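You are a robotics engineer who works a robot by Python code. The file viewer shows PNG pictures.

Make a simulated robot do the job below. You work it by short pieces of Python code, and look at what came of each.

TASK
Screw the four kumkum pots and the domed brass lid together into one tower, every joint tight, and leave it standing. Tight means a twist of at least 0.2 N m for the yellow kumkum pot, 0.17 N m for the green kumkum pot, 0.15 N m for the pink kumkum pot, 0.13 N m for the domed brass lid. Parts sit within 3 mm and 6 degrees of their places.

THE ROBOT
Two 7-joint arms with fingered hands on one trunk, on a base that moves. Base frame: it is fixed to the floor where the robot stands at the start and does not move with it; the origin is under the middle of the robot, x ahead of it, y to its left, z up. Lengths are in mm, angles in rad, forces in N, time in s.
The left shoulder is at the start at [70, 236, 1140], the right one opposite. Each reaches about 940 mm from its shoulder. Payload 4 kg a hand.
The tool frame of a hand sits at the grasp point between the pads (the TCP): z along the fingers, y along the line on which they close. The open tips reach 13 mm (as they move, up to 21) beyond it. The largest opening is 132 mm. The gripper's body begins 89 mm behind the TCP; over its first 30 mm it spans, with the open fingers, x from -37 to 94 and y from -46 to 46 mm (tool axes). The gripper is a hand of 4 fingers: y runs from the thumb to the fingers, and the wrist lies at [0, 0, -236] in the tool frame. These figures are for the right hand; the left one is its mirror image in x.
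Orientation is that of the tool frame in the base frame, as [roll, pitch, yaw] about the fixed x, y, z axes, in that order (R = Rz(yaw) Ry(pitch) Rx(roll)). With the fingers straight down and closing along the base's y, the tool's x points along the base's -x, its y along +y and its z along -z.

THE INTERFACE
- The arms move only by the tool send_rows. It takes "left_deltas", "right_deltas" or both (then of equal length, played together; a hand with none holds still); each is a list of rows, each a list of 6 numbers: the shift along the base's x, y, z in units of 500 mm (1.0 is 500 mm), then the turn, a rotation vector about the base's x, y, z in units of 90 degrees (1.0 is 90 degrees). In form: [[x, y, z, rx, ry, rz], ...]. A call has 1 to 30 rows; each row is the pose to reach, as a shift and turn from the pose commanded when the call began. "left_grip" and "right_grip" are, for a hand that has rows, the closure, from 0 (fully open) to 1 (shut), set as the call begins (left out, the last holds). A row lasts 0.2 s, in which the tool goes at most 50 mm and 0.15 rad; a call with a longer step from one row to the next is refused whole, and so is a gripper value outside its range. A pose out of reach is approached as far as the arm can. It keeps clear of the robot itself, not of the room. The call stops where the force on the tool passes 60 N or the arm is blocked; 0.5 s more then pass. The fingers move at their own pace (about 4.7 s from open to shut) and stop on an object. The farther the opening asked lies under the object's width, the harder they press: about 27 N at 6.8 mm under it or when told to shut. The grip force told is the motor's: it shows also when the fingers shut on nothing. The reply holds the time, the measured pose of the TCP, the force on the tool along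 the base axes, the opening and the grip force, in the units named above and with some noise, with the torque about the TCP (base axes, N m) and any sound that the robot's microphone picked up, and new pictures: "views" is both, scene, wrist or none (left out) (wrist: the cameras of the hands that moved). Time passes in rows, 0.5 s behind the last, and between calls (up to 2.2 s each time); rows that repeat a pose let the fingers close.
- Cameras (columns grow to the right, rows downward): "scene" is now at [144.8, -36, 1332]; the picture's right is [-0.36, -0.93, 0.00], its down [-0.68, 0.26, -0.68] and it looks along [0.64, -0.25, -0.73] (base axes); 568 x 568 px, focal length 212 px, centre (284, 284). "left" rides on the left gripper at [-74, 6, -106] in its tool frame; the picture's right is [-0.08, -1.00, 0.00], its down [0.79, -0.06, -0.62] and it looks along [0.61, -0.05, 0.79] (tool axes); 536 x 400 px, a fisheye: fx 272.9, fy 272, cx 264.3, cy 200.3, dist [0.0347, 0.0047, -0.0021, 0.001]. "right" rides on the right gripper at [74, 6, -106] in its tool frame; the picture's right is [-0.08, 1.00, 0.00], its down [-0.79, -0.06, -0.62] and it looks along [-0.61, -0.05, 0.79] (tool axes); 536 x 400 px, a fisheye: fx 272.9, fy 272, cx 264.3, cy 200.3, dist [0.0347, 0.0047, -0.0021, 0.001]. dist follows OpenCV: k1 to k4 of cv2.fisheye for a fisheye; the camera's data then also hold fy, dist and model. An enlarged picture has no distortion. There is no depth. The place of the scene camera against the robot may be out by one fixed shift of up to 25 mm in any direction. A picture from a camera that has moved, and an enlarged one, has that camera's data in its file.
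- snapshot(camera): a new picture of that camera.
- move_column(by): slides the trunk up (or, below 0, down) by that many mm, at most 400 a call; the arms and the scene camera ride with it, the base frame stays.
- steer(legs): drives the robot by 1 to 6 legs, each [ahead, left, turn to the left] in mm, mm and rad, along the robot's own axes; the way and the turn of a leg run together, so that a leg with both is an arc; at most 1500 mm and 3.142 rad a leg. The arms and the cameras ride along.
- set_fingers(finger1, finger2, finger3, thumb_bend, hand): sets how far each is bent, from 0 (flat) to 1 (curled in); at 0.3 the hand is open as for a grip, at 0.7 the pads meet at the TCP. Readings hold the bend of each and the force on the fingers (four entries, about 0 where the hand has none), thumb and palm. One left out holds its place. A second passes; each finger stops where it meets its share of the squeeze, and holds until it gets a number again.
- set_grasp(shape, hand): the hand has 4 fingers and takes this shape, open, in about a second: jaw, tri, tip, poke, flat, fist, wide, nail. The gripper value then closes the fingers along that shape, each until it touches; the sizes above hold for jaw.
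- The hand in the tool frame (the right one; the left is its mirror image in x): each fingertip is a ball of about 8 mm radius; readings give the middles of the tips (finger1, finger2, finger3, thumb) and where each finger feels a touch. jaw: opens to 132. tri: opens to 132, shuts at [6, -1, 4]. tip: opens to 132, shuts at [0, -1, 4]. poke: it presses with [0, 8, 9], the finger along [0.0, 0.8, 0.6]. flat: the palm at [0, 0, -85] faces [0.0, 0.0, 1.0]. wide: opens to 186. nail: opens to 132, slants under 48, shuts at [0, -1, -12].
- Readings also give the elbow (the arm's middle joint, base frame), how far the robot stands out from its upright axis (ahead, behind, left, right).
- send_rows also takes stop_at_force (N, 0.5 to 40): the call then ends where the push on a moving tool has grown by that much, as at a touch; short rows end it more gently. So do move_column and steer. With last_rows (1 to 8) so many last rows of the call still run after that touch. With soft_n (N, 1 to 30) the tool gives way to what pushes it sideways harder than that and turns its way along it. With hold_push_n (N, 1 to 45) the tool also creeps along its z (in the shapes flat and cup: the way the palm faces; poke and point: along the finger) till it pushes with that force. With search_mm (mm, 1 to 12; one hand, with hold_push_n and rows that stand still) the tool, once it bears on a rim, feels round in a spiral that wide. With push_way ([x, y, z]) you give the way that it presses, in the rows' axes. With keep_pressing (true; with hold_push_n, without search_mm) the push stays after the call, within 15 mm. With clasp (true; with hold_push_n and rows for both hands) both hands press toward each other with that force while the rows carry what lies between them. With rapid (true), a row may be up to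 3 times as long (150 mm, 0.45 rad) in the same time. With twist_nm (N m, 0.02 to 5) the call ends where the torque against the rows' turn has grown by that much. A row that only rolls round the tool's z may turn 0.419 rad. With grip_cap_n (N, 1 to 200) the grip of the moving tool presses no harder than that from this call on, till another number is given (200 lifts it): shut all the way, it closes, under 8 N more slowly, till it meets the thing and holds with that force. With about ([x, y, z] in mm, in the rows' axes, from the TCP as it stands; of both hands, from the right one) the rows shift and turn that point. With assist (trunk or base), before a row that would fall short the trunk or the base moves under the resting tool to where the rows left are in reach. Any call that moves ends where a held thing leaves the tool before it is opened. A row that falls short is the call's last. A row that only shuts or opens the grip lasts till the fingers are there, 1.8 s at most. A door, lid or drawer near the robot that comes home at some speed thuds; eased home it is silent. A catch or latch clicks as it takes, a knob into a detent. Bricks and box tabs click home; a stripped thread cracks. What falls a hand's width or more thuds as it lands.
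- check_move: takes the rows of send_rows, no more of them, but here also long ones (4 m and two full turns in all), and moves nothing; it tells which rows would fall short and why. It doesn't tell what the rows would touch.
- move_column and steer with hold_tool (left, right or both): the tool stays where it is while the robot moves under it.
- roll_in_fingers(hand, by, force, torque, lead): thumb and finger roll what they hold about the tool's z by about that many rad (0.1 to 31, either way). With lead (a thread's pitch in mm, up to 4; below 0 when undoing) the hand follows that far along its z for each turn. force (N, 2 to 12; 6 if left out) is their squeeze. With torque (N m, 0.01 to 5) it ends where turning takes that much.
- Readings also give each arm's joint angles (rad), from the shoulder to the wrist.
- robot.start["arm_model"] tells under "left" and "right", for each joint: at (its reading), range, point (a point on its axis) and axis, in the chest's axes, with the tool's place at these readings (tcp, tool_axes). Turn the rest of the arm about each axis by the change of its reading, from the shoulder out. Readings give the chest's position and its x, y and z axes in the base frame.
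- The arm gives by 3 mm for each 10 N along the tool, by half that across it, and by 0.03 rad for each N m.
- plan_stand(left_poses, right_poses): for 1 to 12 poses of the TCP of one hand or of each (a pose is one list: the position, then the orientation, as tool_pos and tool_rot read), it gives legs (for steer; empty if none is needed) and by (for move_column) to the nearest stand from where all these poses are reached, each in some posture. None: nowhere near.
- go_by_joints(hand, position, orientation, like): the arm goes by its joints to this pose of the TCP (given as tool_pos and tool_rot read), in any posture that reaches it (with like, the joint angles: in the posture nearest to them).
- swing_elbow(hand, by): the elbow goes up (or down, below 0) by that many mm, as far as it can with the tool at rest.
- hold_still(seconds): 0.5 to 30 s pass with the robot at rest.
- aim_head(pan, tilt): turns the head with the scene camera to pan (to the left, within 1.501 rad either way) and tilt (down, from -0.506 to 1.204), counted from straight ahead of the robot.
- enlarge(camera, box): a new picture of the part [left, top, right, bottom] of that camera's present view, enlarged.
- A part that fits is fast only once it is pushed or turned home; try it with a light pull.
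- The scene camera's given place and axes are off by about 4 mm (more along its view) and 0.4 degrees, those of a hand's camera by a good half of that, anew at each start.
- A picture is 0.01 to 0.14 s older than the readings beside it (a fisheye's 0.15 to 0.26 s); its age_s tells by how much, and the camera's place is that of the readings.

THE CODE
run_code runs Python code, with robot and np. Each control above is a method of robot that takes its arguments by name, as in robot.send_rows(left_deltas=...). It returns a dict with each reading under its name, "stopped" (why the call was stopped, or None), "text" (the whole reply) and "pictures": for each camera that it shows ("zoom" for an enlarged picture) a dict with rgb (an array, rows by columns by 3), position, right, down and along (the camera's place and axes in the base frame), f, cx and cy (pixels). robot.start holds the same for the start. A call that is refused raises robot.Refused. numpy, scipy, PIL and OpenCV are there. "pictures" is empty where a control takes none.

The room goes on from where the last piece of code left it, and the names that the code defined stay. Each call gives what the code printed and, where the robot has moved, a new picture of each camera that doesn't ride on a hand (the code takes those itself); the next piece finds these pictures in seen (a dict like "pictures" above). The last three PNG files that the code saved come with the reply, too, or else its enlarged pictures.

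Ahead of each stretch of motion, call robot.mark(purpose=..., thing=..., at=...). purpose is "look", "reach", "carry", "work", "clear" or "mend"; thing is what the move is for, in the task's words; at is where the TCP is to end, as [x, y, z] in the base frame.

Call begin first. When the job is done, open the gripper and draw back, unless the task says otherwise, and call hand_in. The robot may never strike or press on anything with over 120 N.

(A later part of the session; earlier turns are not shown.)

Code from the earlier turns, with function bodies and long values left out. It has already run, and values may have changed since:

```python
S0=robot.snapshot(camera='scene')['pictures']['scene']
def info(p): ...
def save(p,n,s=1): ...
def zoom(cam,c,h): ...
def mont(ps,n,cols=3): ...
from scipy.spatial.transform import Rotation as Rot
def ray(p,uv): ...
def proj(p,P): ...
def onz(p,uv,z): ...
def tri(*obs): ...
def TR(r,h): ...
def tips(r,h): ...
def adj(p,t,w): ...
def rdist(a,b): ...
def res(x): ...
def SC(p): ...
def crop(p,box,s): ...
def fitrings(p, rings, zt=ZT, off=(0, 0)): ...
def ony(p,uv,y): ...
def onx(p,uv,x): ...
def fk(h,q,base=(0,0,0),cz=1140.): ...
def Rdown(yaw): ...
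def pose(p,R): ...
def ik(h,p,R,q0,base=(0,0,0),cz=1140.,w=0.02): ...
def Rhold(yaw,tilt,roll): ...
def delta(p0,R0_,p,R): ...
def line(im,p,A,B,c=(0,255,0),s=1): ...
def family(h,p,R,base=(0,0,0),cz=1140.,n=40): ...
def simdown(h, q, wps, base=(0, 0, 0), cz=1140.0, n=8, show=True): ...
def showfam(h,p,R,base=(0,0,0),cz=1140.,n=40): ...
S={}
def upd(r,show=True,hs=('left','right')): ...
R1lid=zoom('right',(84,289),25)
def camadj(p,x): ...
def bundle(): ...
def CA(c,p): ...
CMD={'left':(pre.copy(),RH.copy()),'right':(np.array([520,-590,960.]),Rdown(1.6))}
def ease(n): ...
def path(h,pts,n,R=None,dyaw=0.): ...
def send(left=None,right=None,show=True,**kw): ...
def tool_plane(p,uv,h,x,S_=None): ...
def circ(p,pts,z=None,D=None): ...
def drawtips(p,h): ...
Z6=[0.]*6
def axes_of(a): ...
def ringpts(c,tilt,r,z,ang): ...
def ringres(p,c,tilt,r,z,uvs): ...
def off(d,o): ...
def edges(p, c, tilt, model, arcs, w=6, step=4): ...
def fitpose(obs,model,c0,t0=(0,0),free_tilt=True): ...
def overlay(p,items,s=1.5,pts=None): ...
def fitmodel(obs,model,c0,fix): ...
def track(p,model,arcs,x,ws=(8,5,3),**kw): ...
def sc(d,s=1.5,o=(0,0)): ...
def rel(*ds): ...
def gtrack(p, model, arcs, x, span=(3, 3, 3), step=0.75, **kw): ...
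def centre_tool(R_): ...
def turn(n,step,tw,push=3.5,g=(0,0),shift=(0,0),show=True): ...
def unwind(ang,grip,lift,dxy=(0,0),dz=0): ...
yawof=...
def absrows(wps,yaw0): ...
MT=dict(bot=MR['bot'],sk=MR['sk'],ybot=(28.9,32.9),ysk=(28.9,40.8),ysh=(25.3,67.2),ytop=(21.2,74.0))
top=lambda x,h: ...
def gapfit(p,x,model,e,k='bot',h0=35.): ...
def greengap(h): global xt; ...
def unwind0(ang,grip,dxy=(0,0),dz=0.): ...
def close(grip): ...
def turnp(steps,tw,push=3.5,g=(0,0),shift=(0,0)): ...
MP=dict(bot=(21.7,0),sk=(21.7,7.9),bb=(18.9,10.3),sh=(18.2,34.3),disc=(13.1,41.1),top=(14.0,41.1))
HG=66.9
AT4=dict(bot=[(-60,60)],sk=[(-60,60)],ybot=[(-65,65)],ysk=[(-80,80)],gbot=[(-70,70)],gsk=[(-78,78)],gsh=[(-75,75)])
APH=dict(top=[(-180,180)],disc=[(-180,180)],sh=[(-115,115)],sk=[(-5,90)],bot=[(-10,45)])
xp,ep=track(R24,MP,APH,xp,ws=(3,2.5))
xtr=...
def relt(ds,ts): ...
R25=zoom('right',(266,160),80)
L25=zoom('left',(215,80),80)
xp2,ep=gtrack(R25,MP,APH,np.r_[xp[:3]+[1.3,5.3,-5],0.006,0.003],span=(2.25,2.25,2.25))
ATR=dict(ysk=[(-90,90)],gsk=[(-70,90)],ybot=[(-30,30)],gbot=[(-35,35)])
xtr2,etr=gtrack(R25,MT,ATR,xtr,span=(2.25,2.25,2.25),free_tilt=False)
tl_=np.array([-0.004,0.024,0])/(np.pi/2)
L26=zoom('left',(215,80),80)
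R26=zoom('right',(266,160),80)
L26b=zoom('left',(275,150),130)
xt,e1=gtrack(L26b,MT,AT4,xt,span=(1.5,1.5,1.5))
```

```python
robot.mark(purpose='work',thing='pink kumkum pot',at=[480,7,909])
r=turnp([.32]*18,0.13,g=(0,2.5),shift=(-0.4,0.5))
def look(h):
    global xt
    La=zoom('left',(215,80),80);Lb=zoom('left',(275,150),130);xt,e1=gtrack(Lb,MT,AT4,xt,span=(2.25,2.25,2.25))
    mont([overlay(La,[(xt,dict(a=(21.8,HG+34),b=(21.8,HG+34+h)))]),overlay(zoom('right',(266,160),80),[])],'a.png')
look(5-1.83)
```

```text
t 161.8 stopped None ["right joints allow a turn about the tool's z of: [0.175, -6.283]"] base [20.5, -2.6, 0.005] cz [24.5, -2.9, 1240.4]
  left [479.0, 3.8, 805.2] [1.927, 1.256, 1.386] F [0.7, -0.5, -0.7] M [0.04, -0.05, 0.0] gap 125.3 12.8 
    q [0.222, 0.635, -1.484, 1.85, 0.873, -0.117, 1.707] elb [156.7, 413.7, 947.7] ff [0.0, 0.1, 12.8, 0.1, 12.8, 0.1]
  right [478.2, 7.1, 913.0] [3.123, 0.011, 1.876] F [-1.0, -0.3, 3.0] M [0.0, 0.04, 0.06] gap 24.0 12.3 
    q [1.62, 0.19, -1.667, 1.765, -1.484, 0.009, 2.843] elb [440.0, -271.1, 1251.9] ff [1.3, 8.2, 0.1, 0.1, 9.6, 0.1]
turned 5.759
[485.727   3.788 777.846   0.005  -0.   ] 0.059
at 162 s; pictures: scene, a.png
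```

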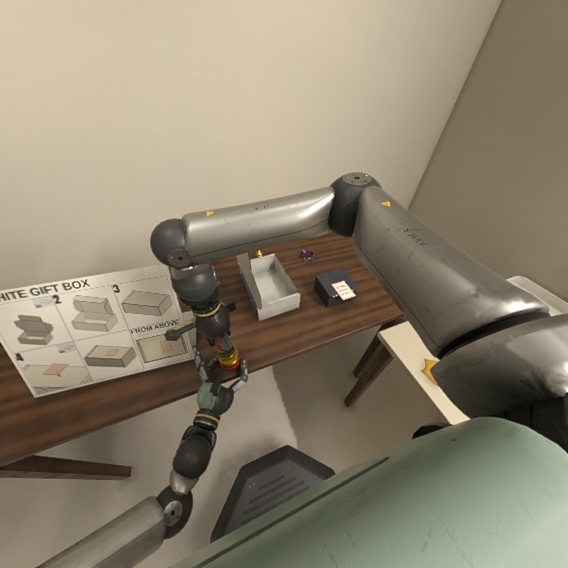

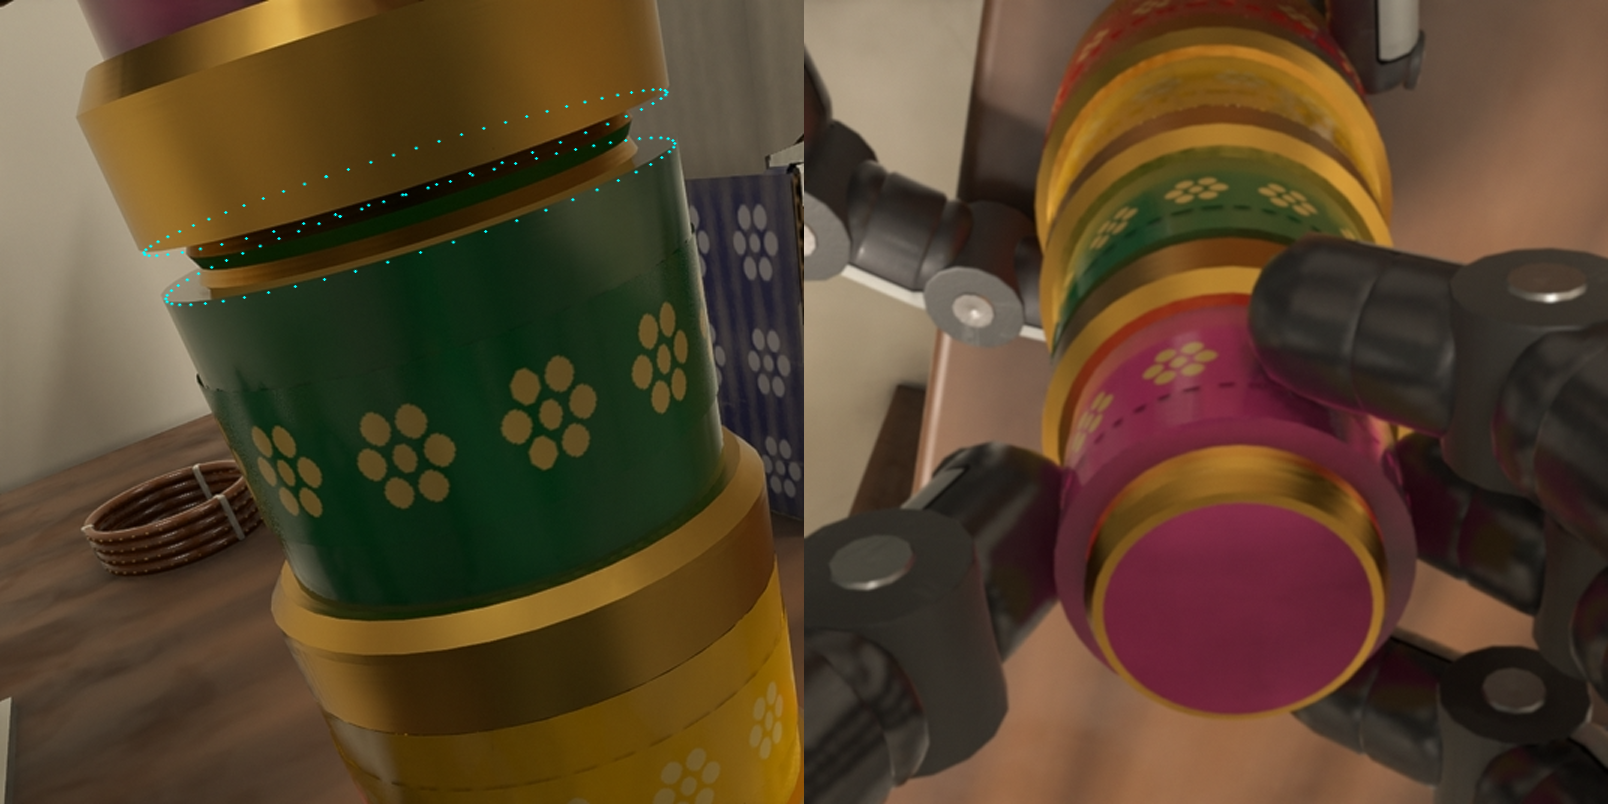

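```python
r=unwind0(5.8,0.64,dxy=(0.6,0.6))
assert not r['stopped']
p0=CMD['right'][0];y0=yawof(CMD['right'][1])
r=send(right=absrows([(*p0,y0)]*3,y0),right_grip=0.95);g=centre_tool(18.3);print(g,S['right_touch'])
assert S['right_gripper_force']>9
r=turnp([.32]*18,0.13,g=(np.clip(g[0],-1,1)*.5,g[1]*.9))
look(5-3.66)
```

```text
t 166.9 stopped None ["right joints allow a turn about the tool's z of: [5.934, -0.349]"] base [20.5, -2.6, 0.005] cz [24.6, -2.8, 1240.5]
  left [478.9, 3.9, 805.2] [1.927, 1.257, 1.386] F [-0.3, 0.1, 0.4] M [0.05, 0.0, -0.01] gap 125.3 12.8 
    q [0.222, 0.635, -1.484, 1.85, 0.873, -0.117, 1.709] elb [156.7, 413.7, 947.7] ff [0.1, 0.0, 12.5, 0.0, 13.0, 0.1]
  right [478.7, 8.5, 913.0] [3.128, 0.011, 1.396] F [0.0, 0.4, -0.4] M [0.01, -0.01, -0.03] gap 47.6 0.0 
    q [2.155, -0.047, -2.32, 1.861, -0.709, 0.358, -2.693] elb [393.1, -196.3, 1412.4] ff [0.0, 0.0, 0.0, 0.0, 0.0, 0.0]
t 167.9 stopped None ["right joints allow a turn about the tool's z of: [5.934, -0.349]"] base [20.5, -2.6, 0.005] cz [24.5, -2.7, 1240.5]
  left [479.0, 3.9, 805.2] [1.926, 1.257, 1.386] F [-0.6, 0.1, 0.1] M [0.02, -0.02, 0.01] gap 125.3 12.9 
    q [0.222, 0.635, -1.484, 1.848, 0.873, -0.117, 1.709] elb [156.7, 413.7, 947.7] ff [0.0, 0.0, 12.7, 0.0, 12.8, 0.0]
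  right [479.2, 8.4, 913.4] [-3.139, 0.001, 1.395] F [0.4, -0.2, 0.0] M [-0.03, -0.05, 0.01] gap 25.8 12.4 
    q [2.15, -0.033, -2.321, 1.855, -0.7, 0.37, -2.704] elb [393.3, -203.0, 1412.4] ff [0.0, 3.6, 0.0, 0.1, 3.5, 0.1]
[ 0.334  1.672 17.564] [None, [0.0, 19.2, 5.8], None, [-1.1, -15.8, 4.3]]
t 172.0 stopped None ["right joints allow a turn about the tool's z of: [0.175, -6.109]"] base [20.5, -2.5, 0.005] cz [24.5, -2.9, 1240.5]
  left [479.0, 3.8, 805.3] [1.926, 1.257, 1.386] F [0.0, 0.0, -0.3] M [0.02, -0.03, 0.0] gap 125.4 13.1 
    q [0.222, 0.635, -1.484, 1.85, 0.873, -0.117, 1.709] elb [156.7, 413.7, 947.7] ff [0.0, 0.1, 12.8, 0.0, 12.7, 0.0]
  right [478.5, 5.9, 909.3] [-3.138, -0.001, 1.917] F [-0.2, -0.1, 2.9] M [-0.01, -0.04, 0.03] gap 26.2 11.9 
    q [1.606, 0.195, -1.66, 1.744, -1.484, 0.017, 2.779] elb [438.1, -271.3, 1250.5] ff [1.3, 8.6, 0.1, 0.0, 9.7, 0.0]
turned 5.761
[485.523   3.882 778.513   0.003   0.003] 0.063
at 172 s; pictures: scene, a.png
```

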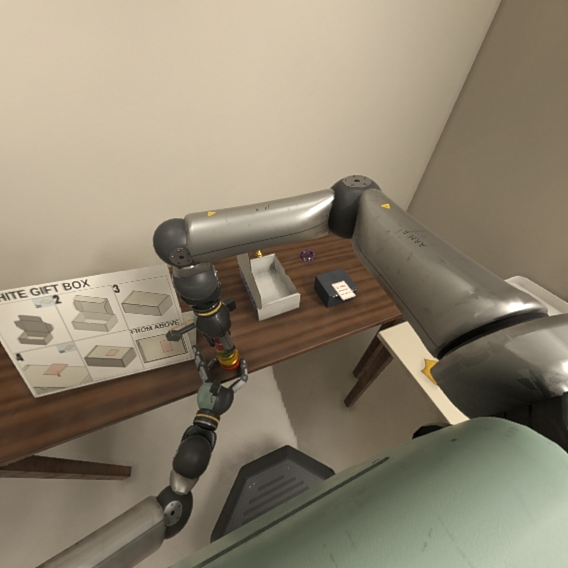

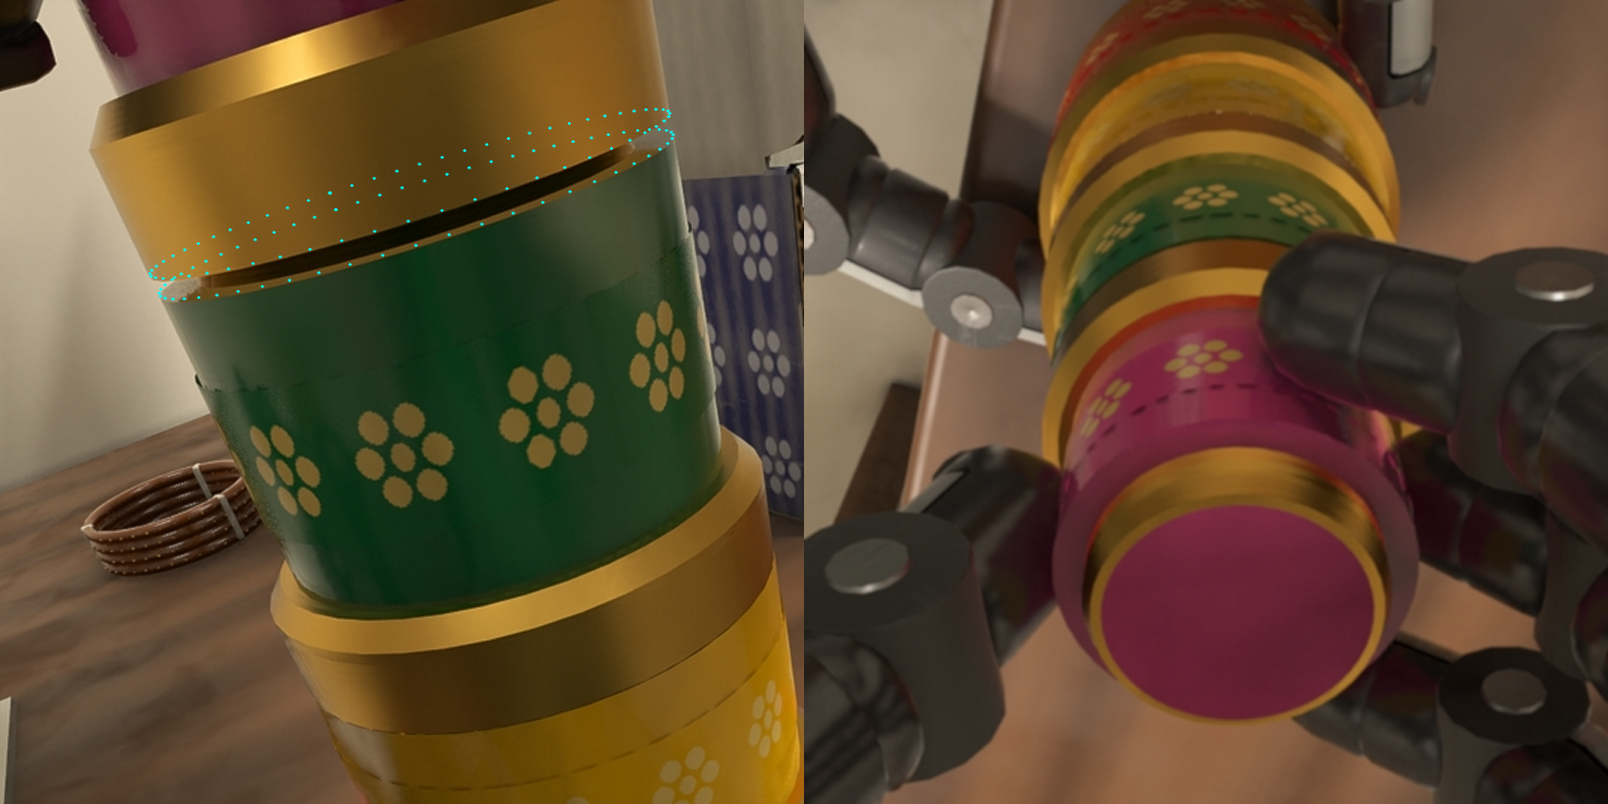

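```python
r=unwind0(5.1,0.64,dxy=(1.2,2.6),dz=1)
assert not r['stopped']
r=send(right=[Z6],right_grip=0.95,grip_cap_n=15,show=False);g=centre_tool(18.3);print(g,S['right_finger forces'])
ya=yawof(TR(S,'right')[1]);gg=(np.clip(g[0],-1,1)*.5,g[1]*.9)
r=turnp([.32]*9+[.24,.16]+[.08]*19,0.15,g=gg)
a=(ya-yawof(TR(S,'right')[1]))%(2*np.pi)
if r['stopped'] and a>3.7: r=turnp([.03]*8,0.22,g=gg)
look(0)
```

```text
t 176.6 stopped None ["right joints allow a turn about the tool's z of: [5.236, -1.047]"] base [20.5, -2.6, 0.005] cz [24.6, -2.6, 1240.4]
  left [478.9, 4.0, 805.3] [1.926, 1.257, 1.386] F [0.3, -0.6, 0.4] M [0.06, 0.0, 0.0] gap 125.4 12.9 
    q [0.222, 0.635, -1.484, 1.85, 0.873, -0.117, 1.707] elb [156.7, 413.7, 947.7] ff [0.1, 0.0, 12.6, 0.0, 12.9, 0.0]
  right [480.7, 8.8, 910.4] [-3.138, 0.002, 0.734] F [-0.1, 0.2, -0.3] M [-0.02, 0.01, -0.03] gap 47.6 0.2 
    q [2.103, -0.003, -2.271, 1.838, -0.773, 0.349, -2.08] elb [399.4, -211.2, 1398.7] ff [0.0, 0.0, 0.0, 0.0, 0.0, 0.1]
[-0.38   3.457 18.547] [0.2, 9.4, 1.9, 0.0, 11.2, 0.0]
t 183.0 stopped stopped in row 21 (right hand): the torque grew by the amount asked; the commanded pose is now the measured one ["right joints allow a turn about the tool's z of: [1.222, -5.061]", 'stopped in row 21 (right hand): the torque grew by the amount asked; the commanded pose is now the measured one'] base [20.5, -2.6, 0.005] cz [24.8, -2.9, 1240.4]
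  left [479.2, 3.5, 805.5] [1.928, 1.257, 1.38] F [1.4, 0.8, 0.0] M [-0.04, -0.01, -0.02] gap 125.3 13.3 
    q [0.225, 0.641, -1.485, 1.85, 0.866, -0.115, 1.714] elb [155.2, 415.8, 951.3] ff [0.0, 0.0, 13.5, 0.0, 12.3, 0.1]
  right [482.4, 3.3, 908.4] [-3.14, -0.01, 2.998] F [-1.0, 0.0, 0.7] M [0.03, 0.03, 0.08] gap 25.3 14.8 
    q [1.665, 0.194, -1.737, 1.745, -1.41, 0.072, 1.696] elb [439.2, -274.3, 1268.7] ff [1.0, 10.2, 1.5, 0.0, 11.2, 0.0]
turned 4.016
t 186.2 stopped None ["right joints allow a turn about the tool's z of: [1.047, -5.236]"] base [20.5, -2.6, 0.005] cz [24.5, -2.9, 1240.4]
  left [478.9, 3.4, 805.4] [1.929, 1.259, 1.375] F [1.0, -0.2, 1.0] M [-0.02, 0.03, -0.2] gap 125.2 14.4 
    q [0.227, 0.642, -1.485, 1.85, 0.862, -0.113, 1.717] elb [158.1, 415.7, 950.6] ff [0.0, 0.0, 14.5, 0.1, 12.6, 0.0]
  right [481.7, 4.7, 907.2] [-3.138, -0.009, 2.766] F [-0.6, -0.4, 3.1] M [0.06, 0.0, 0.23] gap 25.7 15.1 
    q [1.644, 0.195, -1.712, 1.74, -1.433, 0.056, 1.923] elb [436.9, -273.1, 1261.7] ff [2.1, 10.7, 1.2, 0.1, 11.8, 0.0]
turned 0.232
[485.25    3.737 776.973   0.015   0.001] 0.055
at 186 s; pictures: scene, a.png
```

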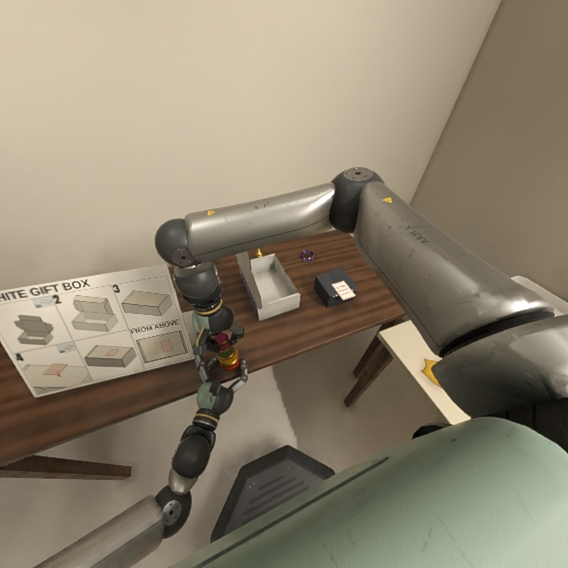

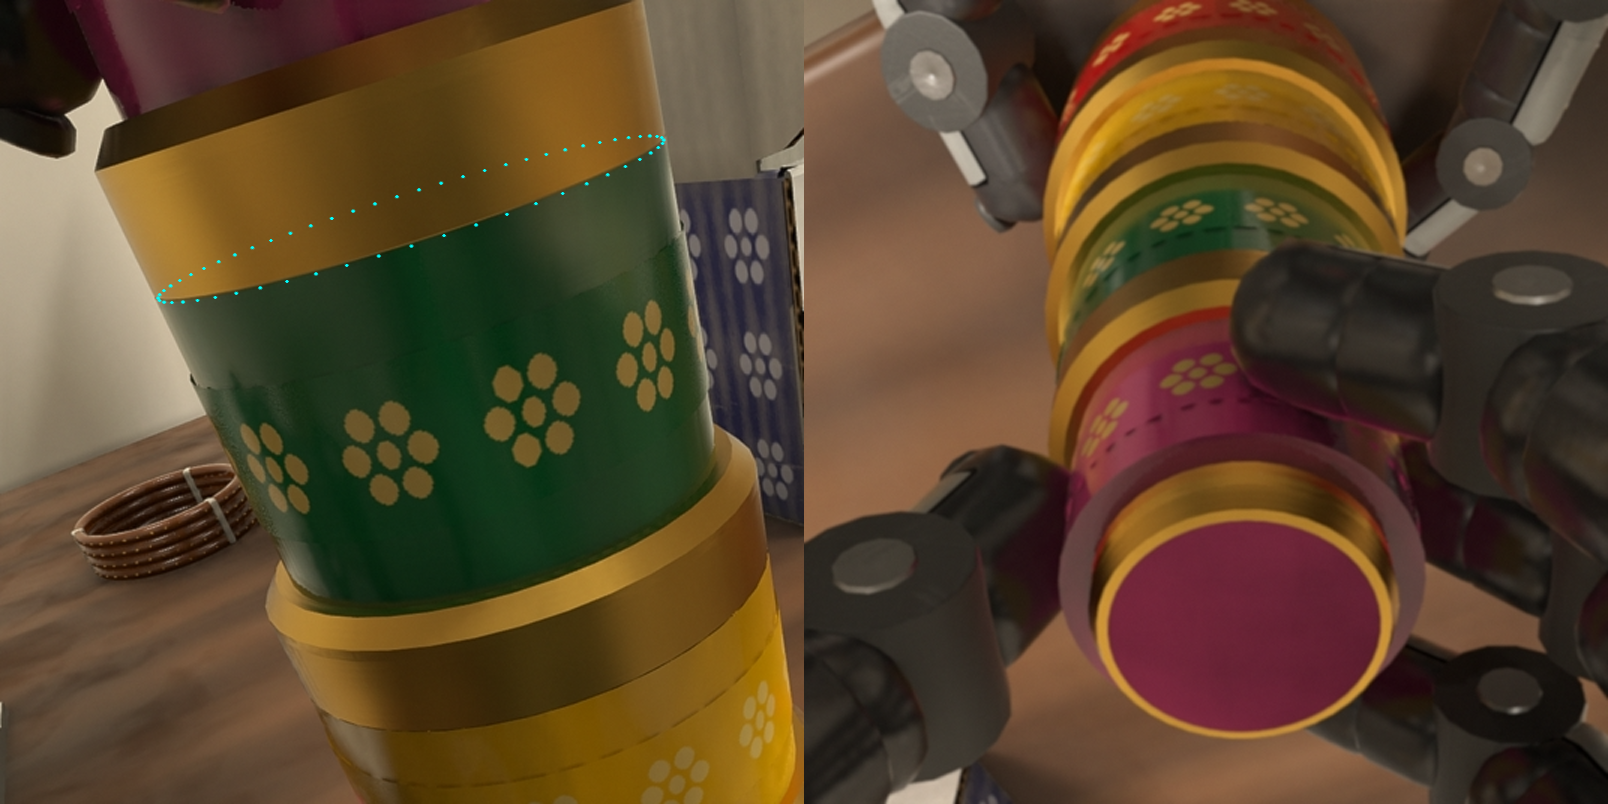

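```python
r=turnp([.03]*3,0.15,g=gg,shift=(-0.6,0))
print(r['text'])
```

```text
t 187.1 stopped None ["right joints allow a turn about the tool's z of: [0.873, -5.411]"] base [20.5, -2.6, 0.005] cz [24.7, -2.9, 1240.4]
  left [478.8, 3.4, 805.3] [1.929, 1.259, 1.373] F [0.9, 0.6, -0.3] M [0.0, -0.01, -0.24] gap 125.2 13.7 
    q [0.227, 0.642, -1.485, 1.852, 0.862, -0.113, 1.716] elb [158.1, 415.7, 950.6] ff [0.0, 0.0, 14.3, 0.1, 12.8, 0.0]
  right [479.3, 4.3, 907.2] [-3.139, -0.01, 2.676] F [0.1, 0.6, 2.0] M [0.04, 0.01, 0.28] gap 25.8 14.9 
    q [1.634, 0.197, -1.702, 1.744, -1.44, 0.049, 2.016] elb [436.6, -270.4, 1257.4] ff [1.7, 11.0, 1.4, 0.1, 11.8, 0.0]
turned 0.09
t: 187.1
left_tool_pos: [478.8, 3.4, 805.3]
left_tool_rot: [1.929, 1.259, 1.373]
left_wrist_force: [0.9, 0.6, -0.3]
left_moment: [0.0, -0.01, -0.24]
left_finger_gap: 125.2
left_gripper_force: 13.7
left_shape: fingers
left_bend: [0.0, 0.03, 0.56, 0.46]
left_finger forces: [0.0, 0.0, 14.3, 0.1, 12.8, 0.0]
left_fingertips: [[-23.0, 104.9, -12.9], [0.3, 100.3, -11.5], [22.7, 30.9, 7.2], [0.2, -32.1, 2.0]]
left_touch: [-, -, [22.3, 26.7, 6.3], [2.5, -27.4, 1.5]]
left_joint angles: [0.227, 0.642, -1.485, 1.852, 0.862, -0.113, 1.716]
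left_elbow: [158.1, 415.7, 950.6]
right_tool_pos: [479.3, 4.3, 907.2]
right_tool_rot: [-3.139, -0.01, 2.676]
right_wrist_force: [0.1, 0.6, 2.0]
right_moment: [0.04, 0.01, 0.28]
right_finger_gap: 25.8
right_gripper_force: 14.9
right_shape: jaw
right_bend: [0.69, 0.58, 0.67, 0.62]
right_finger forces: [1.7, 11.0, 1.4, 0.1, 11.8, 0.0]
right_fingertips: [[22.2, 12.1, 1.6], [0.4, 27.3, 5.7], [-22.9, 15.4, 3.9], [-0.9, -22.4, 2.4]]
right_touch: [[17.1, 9.8, 1.4], [0.1, 22.2, 6.5], [-17.6, 12.3, 4.2], [0.7, -15.7, 3.2]]
right_joint angles: [1.634, 0.197, -1.702, 1.744, -1.44, 0.049, 2.016]
right_elbow: [436.6, -270.4, 1257.4]
right joints allow a turn about the tool's z of: [0.873, -5.411]
trunk travel left (down, up): [-720.0, 220.0]
robot x, y, heading: [20.5, -2.6, 0.005]
stands out: [516.0, 288.0, 487.0, 329.0]
chest position: [24.7, -2.9, 1240.4]
chest axes: [[1.0, 0.0038, -0.0029], [-0.0038, 1.0, -0.0007], [0.0029, 0.0007, 1.0]]
head pan, tilt: [-0.37, 0.815]
at 187 s; pictures: scene
```

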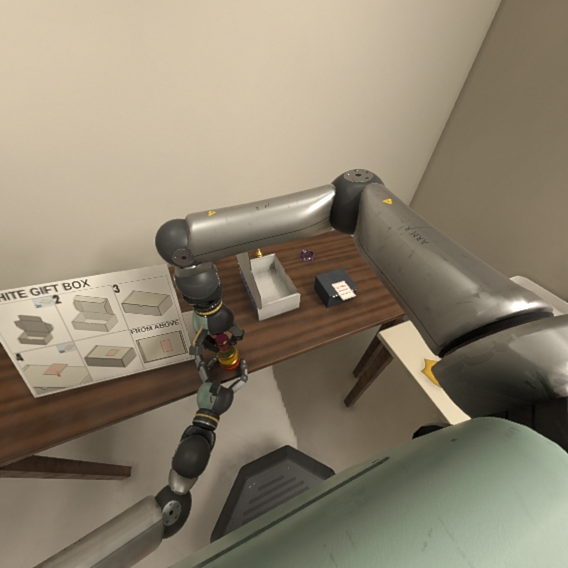

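```python
robot.mark(purpose='clear',thing='pink kumkum pot',at=[480,4,950])
p0=CMD['right'][0];y0=yawof(CMD['right'][1])
r=send(right=[Z6]+absrows([(p0[0],p0[1],p0[2]+14,y0+.1),(p0[0],p0[1],p0[2]+34,y0+.22),(p0[0]-2,p0[1]-2,950,y0+.34)],y0),right_grip=0.58)
assert not r['stopped']
robot.mark(purpose='reach',thing='domed brass lid',at=[949,-220,795])
rows=path('right',[[440,-50,952],[428,-114,952],[445,-190,950],[510,-255,945],[600,-273,930],[684,-275,915]],16,R=Rdown(0.0))
pl_,Rl_=TR(S,'left');B=Rot.from_euler('z',-.115).as_matrix();b0=np.array([20.5,-2.6,0])
c=robot.check_move(right_deltas=rows)['text'];print(c)
c2=robot.check_move(left_deltas=[delta(pl_,Rl_,B@(pl_-[260,-45,0])+b0,B@Rl_)])['text'];print(c2)
if c.startswith('every'): r=send(right=rows)
mont([robot.snapshot(camera='right')['pictures']['right'],zoom('scene',(262,255),40),robot.snapshot(camera='left')['pictures']['left']],'a.png')
```

```text
t 189.4 stopped None ["right joints allow a turn about the tool's z of: [1.222, -5.061]"] base [20.5, -2.5, 0.005] cz [24.6, -2.9, 1240.9]
  left [478.7, 3.5, 805.3] [1.929, 1.257, 1.383] F [-0.6, 0.5, 0.8] M [0.01, 0.01, 0.03] gap 125.3 12.9 
    q [0.223, 0.637, -1.484, 1.848, 0.869, -0.115, 1.712] elb [156.9, 415.5, 951.3] ff [0.1, 0.0, 12.5, 0.0, 13.0, 0.0]
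  right [476.5, 1.3, 949.0] [-3.138, 0.007, 3.009] F [-0.9, -0.1, 0.5] M [-0.03, 0.0, 0.0] gap 55.0 0.0 
    q [1.866, 0.185, -1.848, 1.829, -1.288, 0.215, 1.77] elb [426.3, -269.5, 1332.9] ff [0.0, 0.0, 0.0, 0.1, 0.0, 0.0]
every row is in reach
right fingertips at the last pose, as now bent (base frame): [[662.0, -239.0, 909.0], [685.0, -239.0, 909.0], [708.0, -241.0, 909.0], [685.0, -312.0, 911.0]]
every row is in reach
left fingertips at the last pose, as now bent (base frame): [[295.0, 99.0, 859.0], [297.0, 103.0, 836.0], [271.0, 46.0, 792.0], [226.0, -6.0, 795.0]]
t 193.6 stopped None ["right joints allow a turn about the tool's z of: [2.443, -3.84]"] base [20.5, -2.6, 0.005] cz [22.8, -2.5, 1240.5]
  left [480.7, 2.8, 805.2] [1.929, 1.255, 1.384] F [0.1, -0.9, -0.4] M [0.02, 0.01, 0.01] gap 125.3 12.7 
    q [0.223, 0.639, -1.485, 1.852, 0.869, -0.117, 1.71] elb [155.2, 414.0, 949.8] ff [0.1, 0.0, 12.5, 0.1, 13.1, 0.0]
  right [686.5, -276.6, 914.8] [-3.138, 0.006, 3.134] F [0.5, 0.0, 0.2] M [0.02, 0.01, 0.0] gap 55.0 0.1 
    q [1.817, 0.435, -2.183, 1.098, -1.206, 0.417, 0.686] elb [411.5, -358.2, 1299.0] ff [0.0, 0.1, 0.0, 0.0, 0.1, 0.1]
at 194 s; pictures: scene, a.png
```

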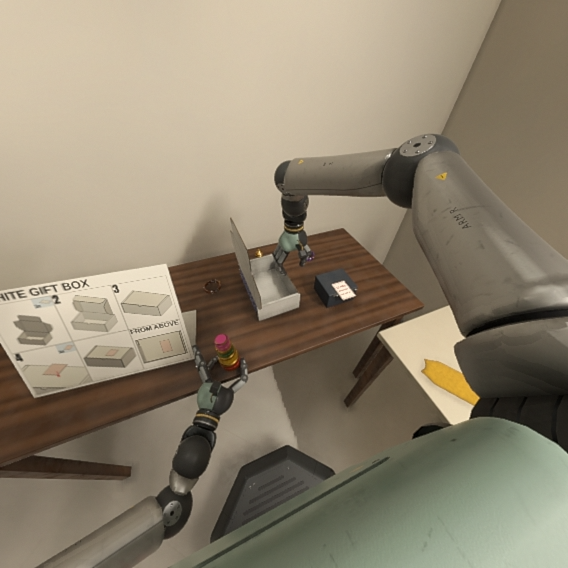

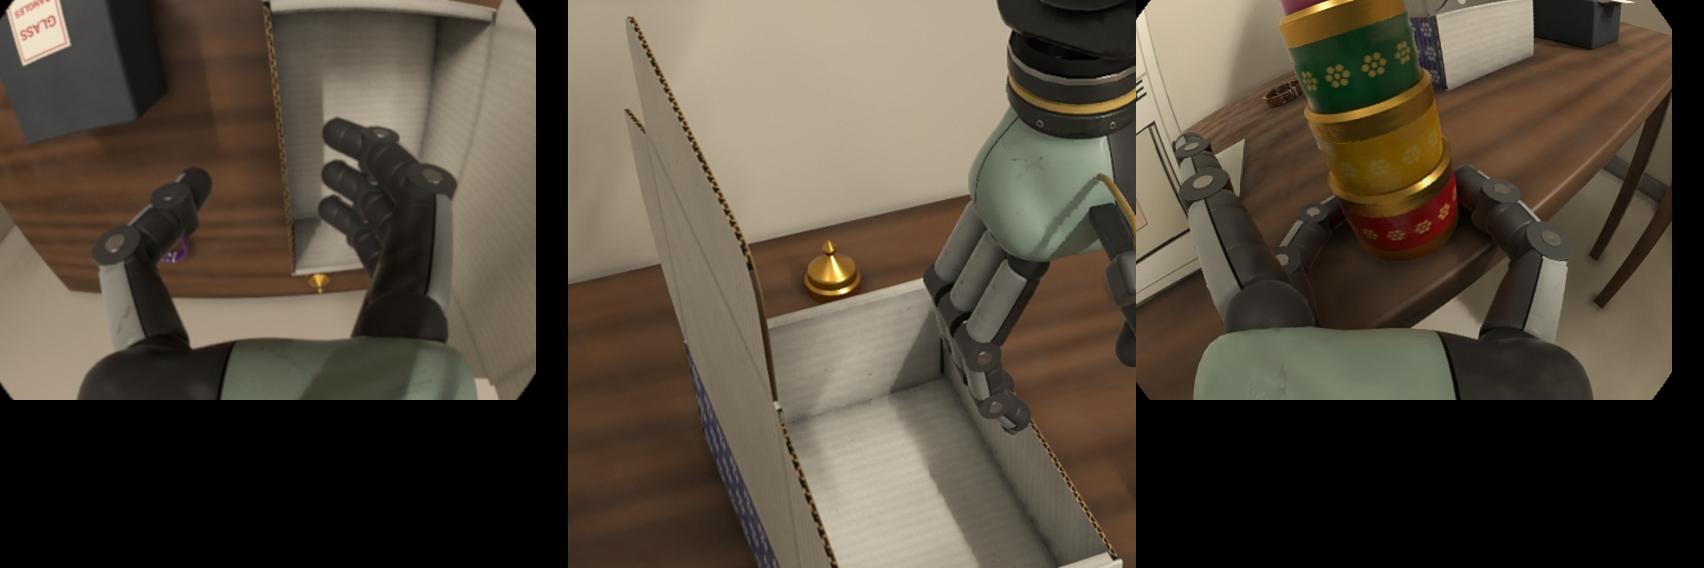

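```python
R27=robot.snapshot(camera='right')['pictures']['right'];R27w=zoom('right',(45,225),45)
print('back edge',onz(R27,(250,297),777),'lid',onz(R27,(320,292),816))
r=upd(robot.steer(legs=[[222,-53,0.115]],hold_tool='left'))
CMD['right']=TR(S,'right')
R28=robot.snapshot(camera='right')['pictures']['right']
uv=proj(R28,[949,-220,795])[0];R28l=zoom('right',uv,36)
mont([R28,R27w,robot.snapshot(camera='left')['pictures']['left']],'a.png');mont([overlay(R28l,[]),overlay(zoom('scene',proj(CA('s',r['pictures']['scene']),[949,-220,830])[0],36),[])],'b.png')
```

```text
back edge [1012.232 -329.579  777.   ] lid [ 945.393 -221.272  816.   ]
t 198.8 stopped None [] base [239.8, -45.0, 0.12] cz [245.4, -41.4, 1240.1]
  left [477.4, 2.8, 806.1] [1.93, 1.254, 1.391] F [0.1, 0.6, -0.5] M [-0.05, 0.0, 0.02] gap 125.6 12.7 
    q [-0.106, 0.763, -1.709, 2.009, 1.072, 0.22, 1.442] elb [225.2, 411.0, 968.8] ff [0.0, 0.1, 12.7, 0.0, 13.0, 0.1]
  right [934.4, -237.3, 915.8] [-3.139, 0.007, -3.036] F [-0.3, 0.3, -0.6] M [0.0, 0.01, 0.02] gap 55.0 0.0 
    q [1.815, 0.433, -2.183, 1.094, -1.204, 0.417, 0.684] elb [671.9, -352.3, 1304.5] ff [0.0, 0.1, 0.1, 0.1, 0.0, 0.1]
at 199 s; pictures: scene, a.png, b.png
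```

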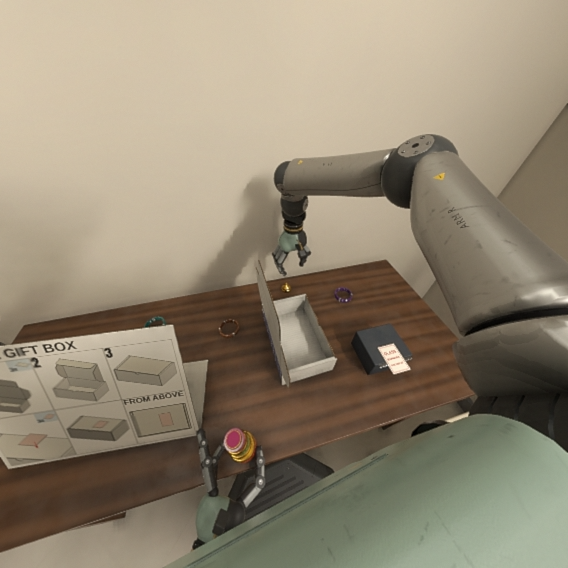

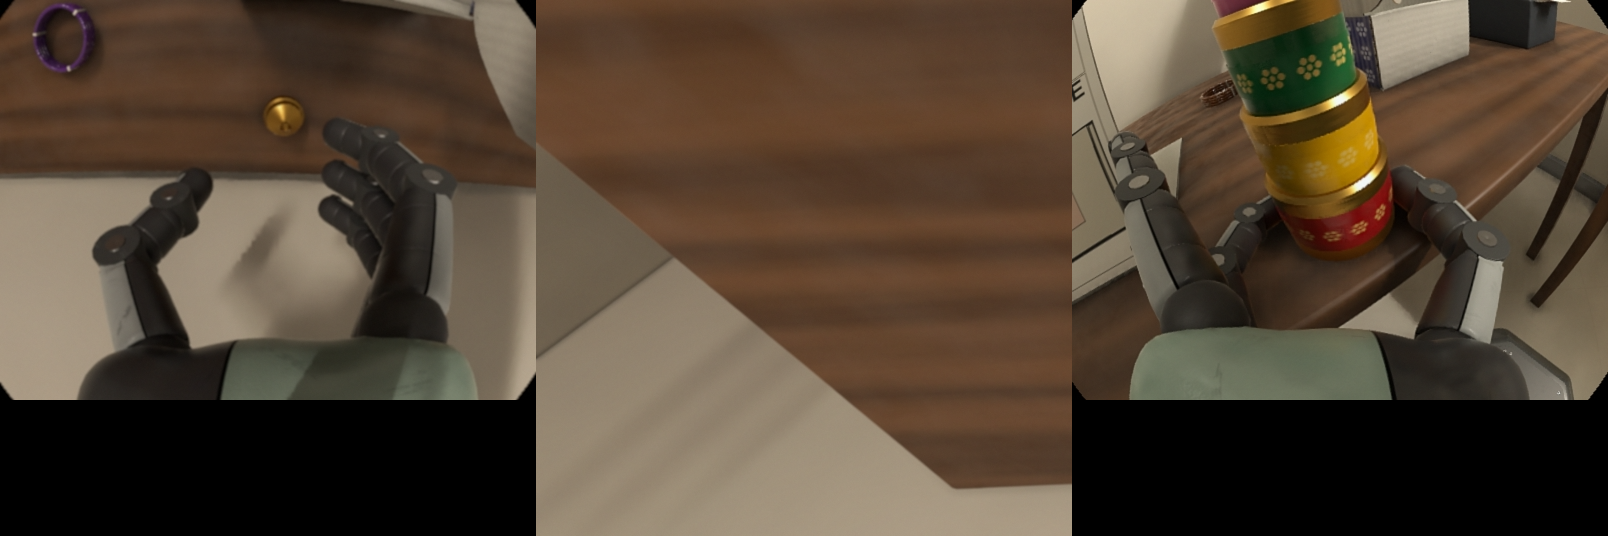

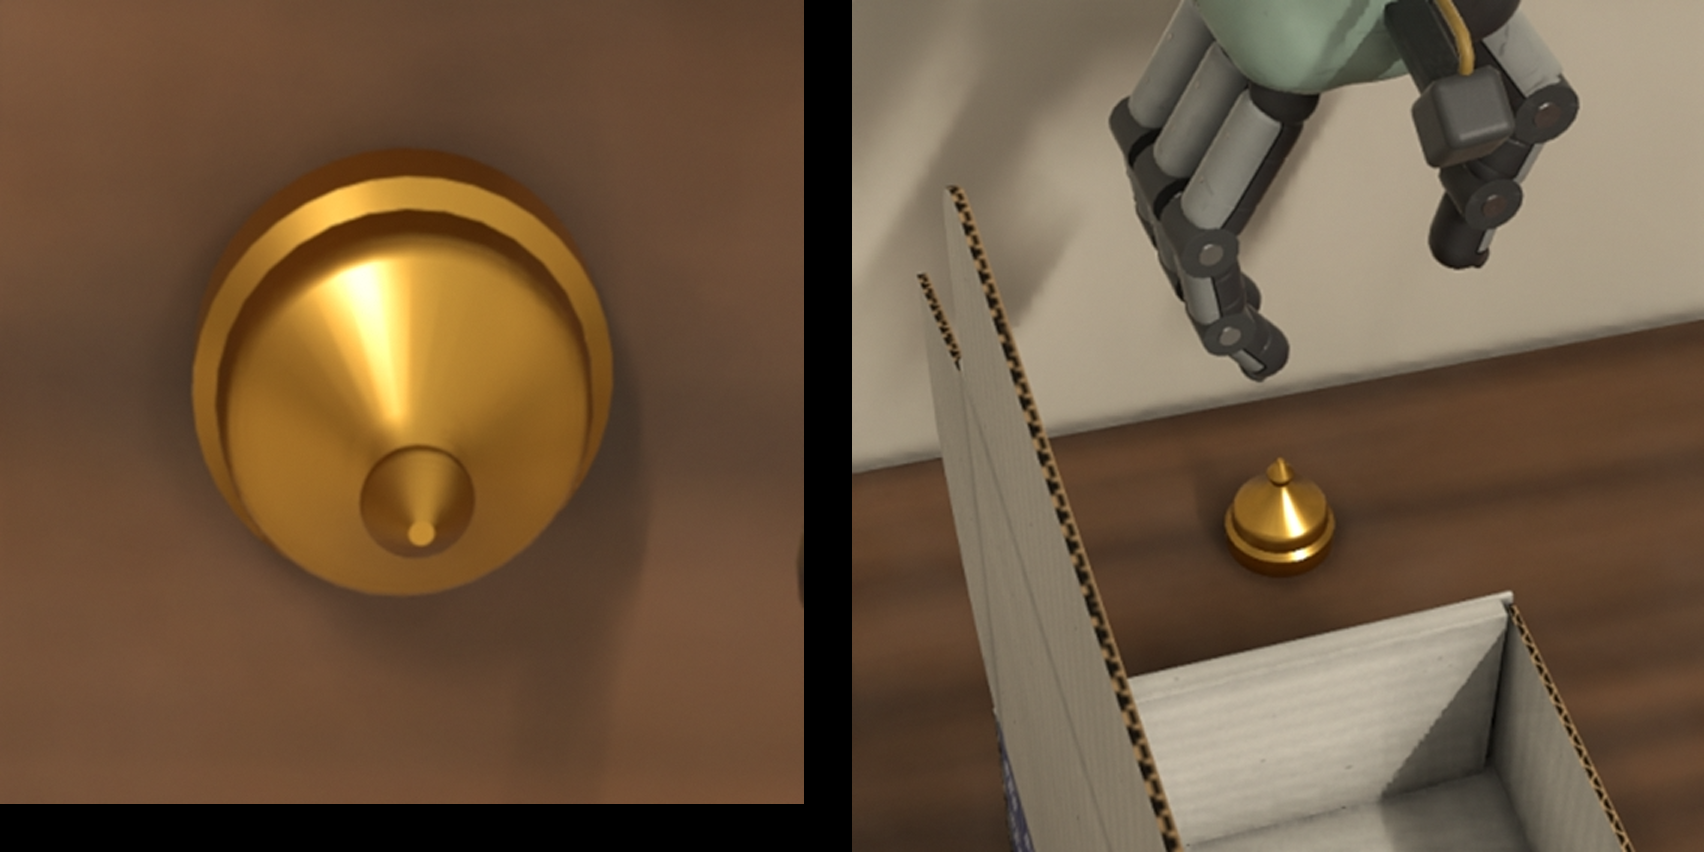

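```python
o1,d1=ray(R27w,(600-536,311));o2,d2=ray(CA('s',S0),np.array((1050,435))/2.5)
t=np.linalg.solve(np.c_[d1[:2],-d2[:2]],(o2-o1)[:2]);print('wall corner',o1+t[0]*d1)
C1=crop(R1lid,(200,160,390,350),4.5)
mont([C1],'a.png')
lR=sc(dict(bot=[(260,212),(330,163),(402,149),(475,163),(545,210)],sk=[(192,380),(220,275),(300,200),(403,176),(505,200),(585,278),(613,380),(590,470),(220,485)],bb=[(217,385),(245,295),(315,230),(404,209),(495,230),(565,295),(594,390)],sh=[(228,420),(280,545),(405,597),(530,550),(588,420),(406,233)]))
fitrings(R28l,lR,776.5);print(onz(R28l,(421/1.5,534/1.5),816.5))
```

```text
wall corner [ 1059.352 -1217.314   568.788]
centre [ 948.7 -219.4] {'bot': (np.float64(35.1), 0), 'sk': (np.float64(36.9), np.float64(9.9)), 'bb': (np.float64(32.8), np.float64(12.3)), 'sh': (np.float64(31.5), np.float64(17.7))} rms 0.25
[ 948.881 -219.559  816.5  ]
at 199 s; pictures: a.png
```

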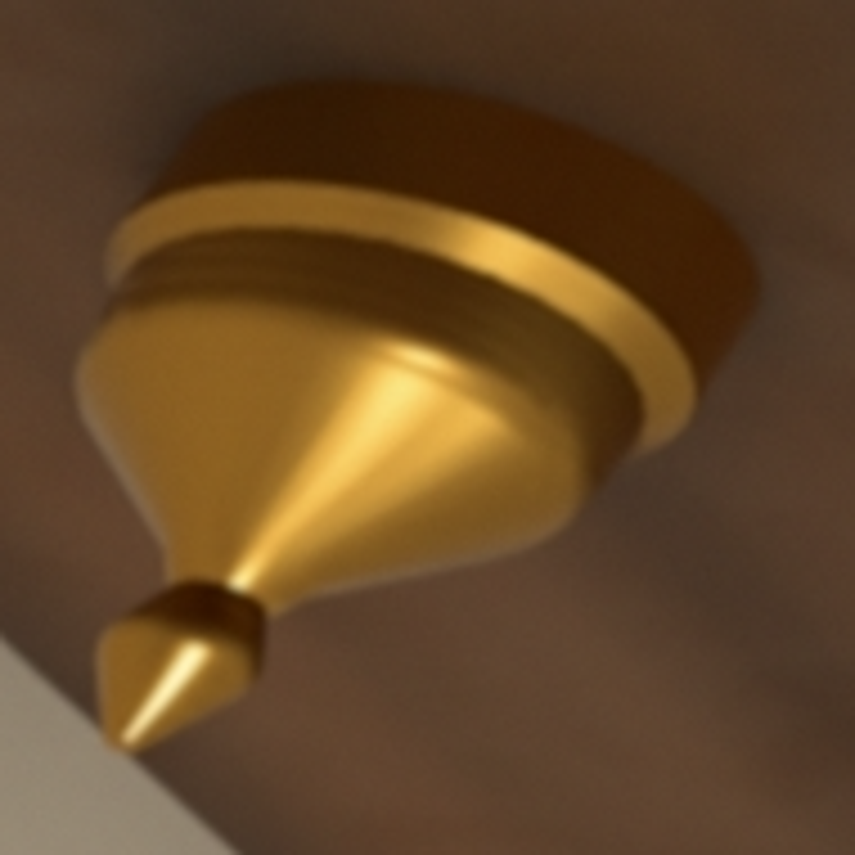

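```python
lS=dict(bot=[(225,103),(330,79),(450,88),(570,122),(680,182),(750,260)],sk=[(106,260),(150,205),(280,180),(420,198),(560,255),(660,332),(695,400)],bb=[(160,250),(280,227),(400,243),(520,290),(610,360),(642,420)],sh=[(75,378),(120,320),(240,303),(360,322),(480,375),(560,440),(582,490)])
xl_=fitrings(CA('r',C1),lS,777)
o,d=ray(CA('r',C1),(122,746));t=((xl_[:2]-o[:2])@d[:2])/(d[:2]@d[:2]);print('tip',o+t*d)
ML=dict(bot=(18.25,0),sk=(18.25,7.9),bb=(16.2,10.3),sh=(15.6,16.5))
print(fitpose([(R28l,lR)],ML,[949,-220,777],free_tilt=False))
print(S['right_fingertips'])
```

```text
centre [  -57.3 -1271.5] {'bot': (np.float64(2884.0), 0), 'sk': (np.float64(1668.3), np.float64(293.0)), 'bb': (np.float64(1668.3), np.float64(293.0)), 'sh': (np.float64(42.0), np.float64(665.7))} rms 2.31
tip [  -56.84  -1271.989  1412.241]
(array([ 948.61 , -219.471,  778.846,    0.   ,    0.   ]), np.float64(0.209))
[[22.6, 35.7, 5.0], [0.2, 36.3, 5.2], [-22.8, 34.6, 4.2], [-0.1, -37.2, 2.2]]
at 199 s; pictures: none, as the robot has not moved
```

```python
c_,MLf,m=fitmodel([(CA('r',C1),lS)],ML,[949,-220,777],777);print(c_,MLf,m)
o,d=ray(CA('r',C1),(122,746));t=((c_[:2]-o[:2])@d[:2])/(d[:2]@d[:2]);print('tip',o+t*d)
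mont([overlay(CA('r',C1),[(np.r_[c_,0,0],MLf)],s=1)],'a.png')
```

```text
[ 947.956 -220.06   777.   ] {'bot': (18.12, 0.0), 'sk': (18.41, 8.12), 'bb': (16.24, 10.29), 'sh': (15.73, 15.79)} 0.04697183004692154
tip [ 947.778 -219.89   815.333]
at 199 s; pictures: a.png
```

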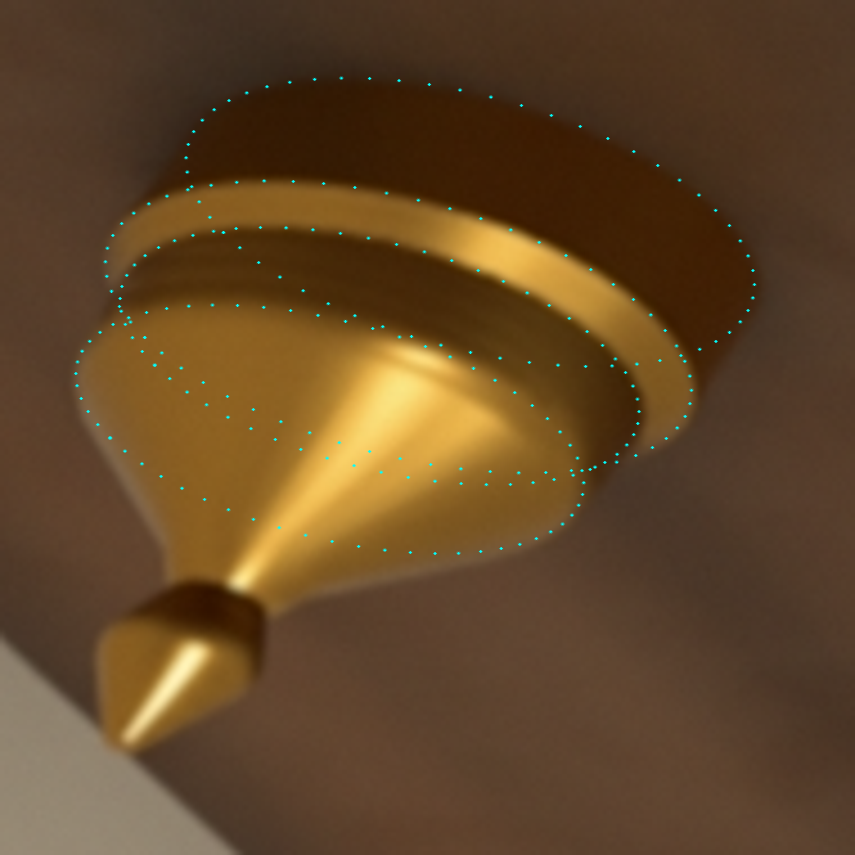

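```python
ML=dict(bot=(18.3,0),sk=(18.35,8.0),bb=(16.25,10.3),sh=(15.7,16.0))
p0=CMD['right'][0];y0=yawof(CMD['right'][1]);ye=0.7
tg=np.array([948.7,-219.5,801])-Rdown(ye)@[-2,2.5,0];print(tg)
w=[(*(p0[:2]+(tg[:2]-p0[:2])*min(1,1.6*s)),p0[2]+(tg[2]-p0[2])*s,y0+(ye-y0)*min(1,1.2*s)) for s in ease(8)]
rows=absrows(w,y0);c=robot.check_move(right_deltas=rows+absrows([(*tg[:2],788,ye)],y0))['text'];print(c)
if c.startswith('every'): r=send(right=rows)
R29=zoom('right',(268,160),60);mont([overlay(R29,[]),overlay(zoom('scene',(288,268),36),[])],'a.png')
```

```text
[ 948.781 -222.701  801.   ]
every row is in reach
right fingertips at the last pose, as now bent (base frame): [[908.0, -210.0, 783.0], [926.0, -195.0, 783.0], [944.0, -181.0, 783.0], [973.0, -251.0, 785.0]]
t 200.8 stopped None ["right joints allow a turn about the tool's z of: [3.491, -3.316]"] base [239.7, -45.1, 0.12] cz [245.0, -42.5, 1239.7]
  left [479.0, 2.3, 806.0] [1.931, 1.255, 1.391] F [-0.4, -0.5, 0.1] M [0.0, 0.03, 0.01] gap 125.6 13.2 
    q [-0.105, 0.764, -1.709, 2.012, 1.072, 0.218, 1.44] elb [224.9, 411.0, 969.5] ff [0.1, 0.0, 12.7, 0.0, 13.0, 0.0]
  right [949.4, -221.7, 799.4] [-3.139, -0.001, -2.44] F [-0.7, 0.3, -0.2] M [0.02, 0.0, -0.02] gap 55.3 0.0 
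    q [1.559, 0.288, -2.206, 0.787, -1.077, 0.421, 0.031] elb [683.8, -301.2, 1216.0] ff [0.0, 0.0, 0.0, 0.0, 0.0, 0.0]
at 201 s; pictures: scene, a.png
```

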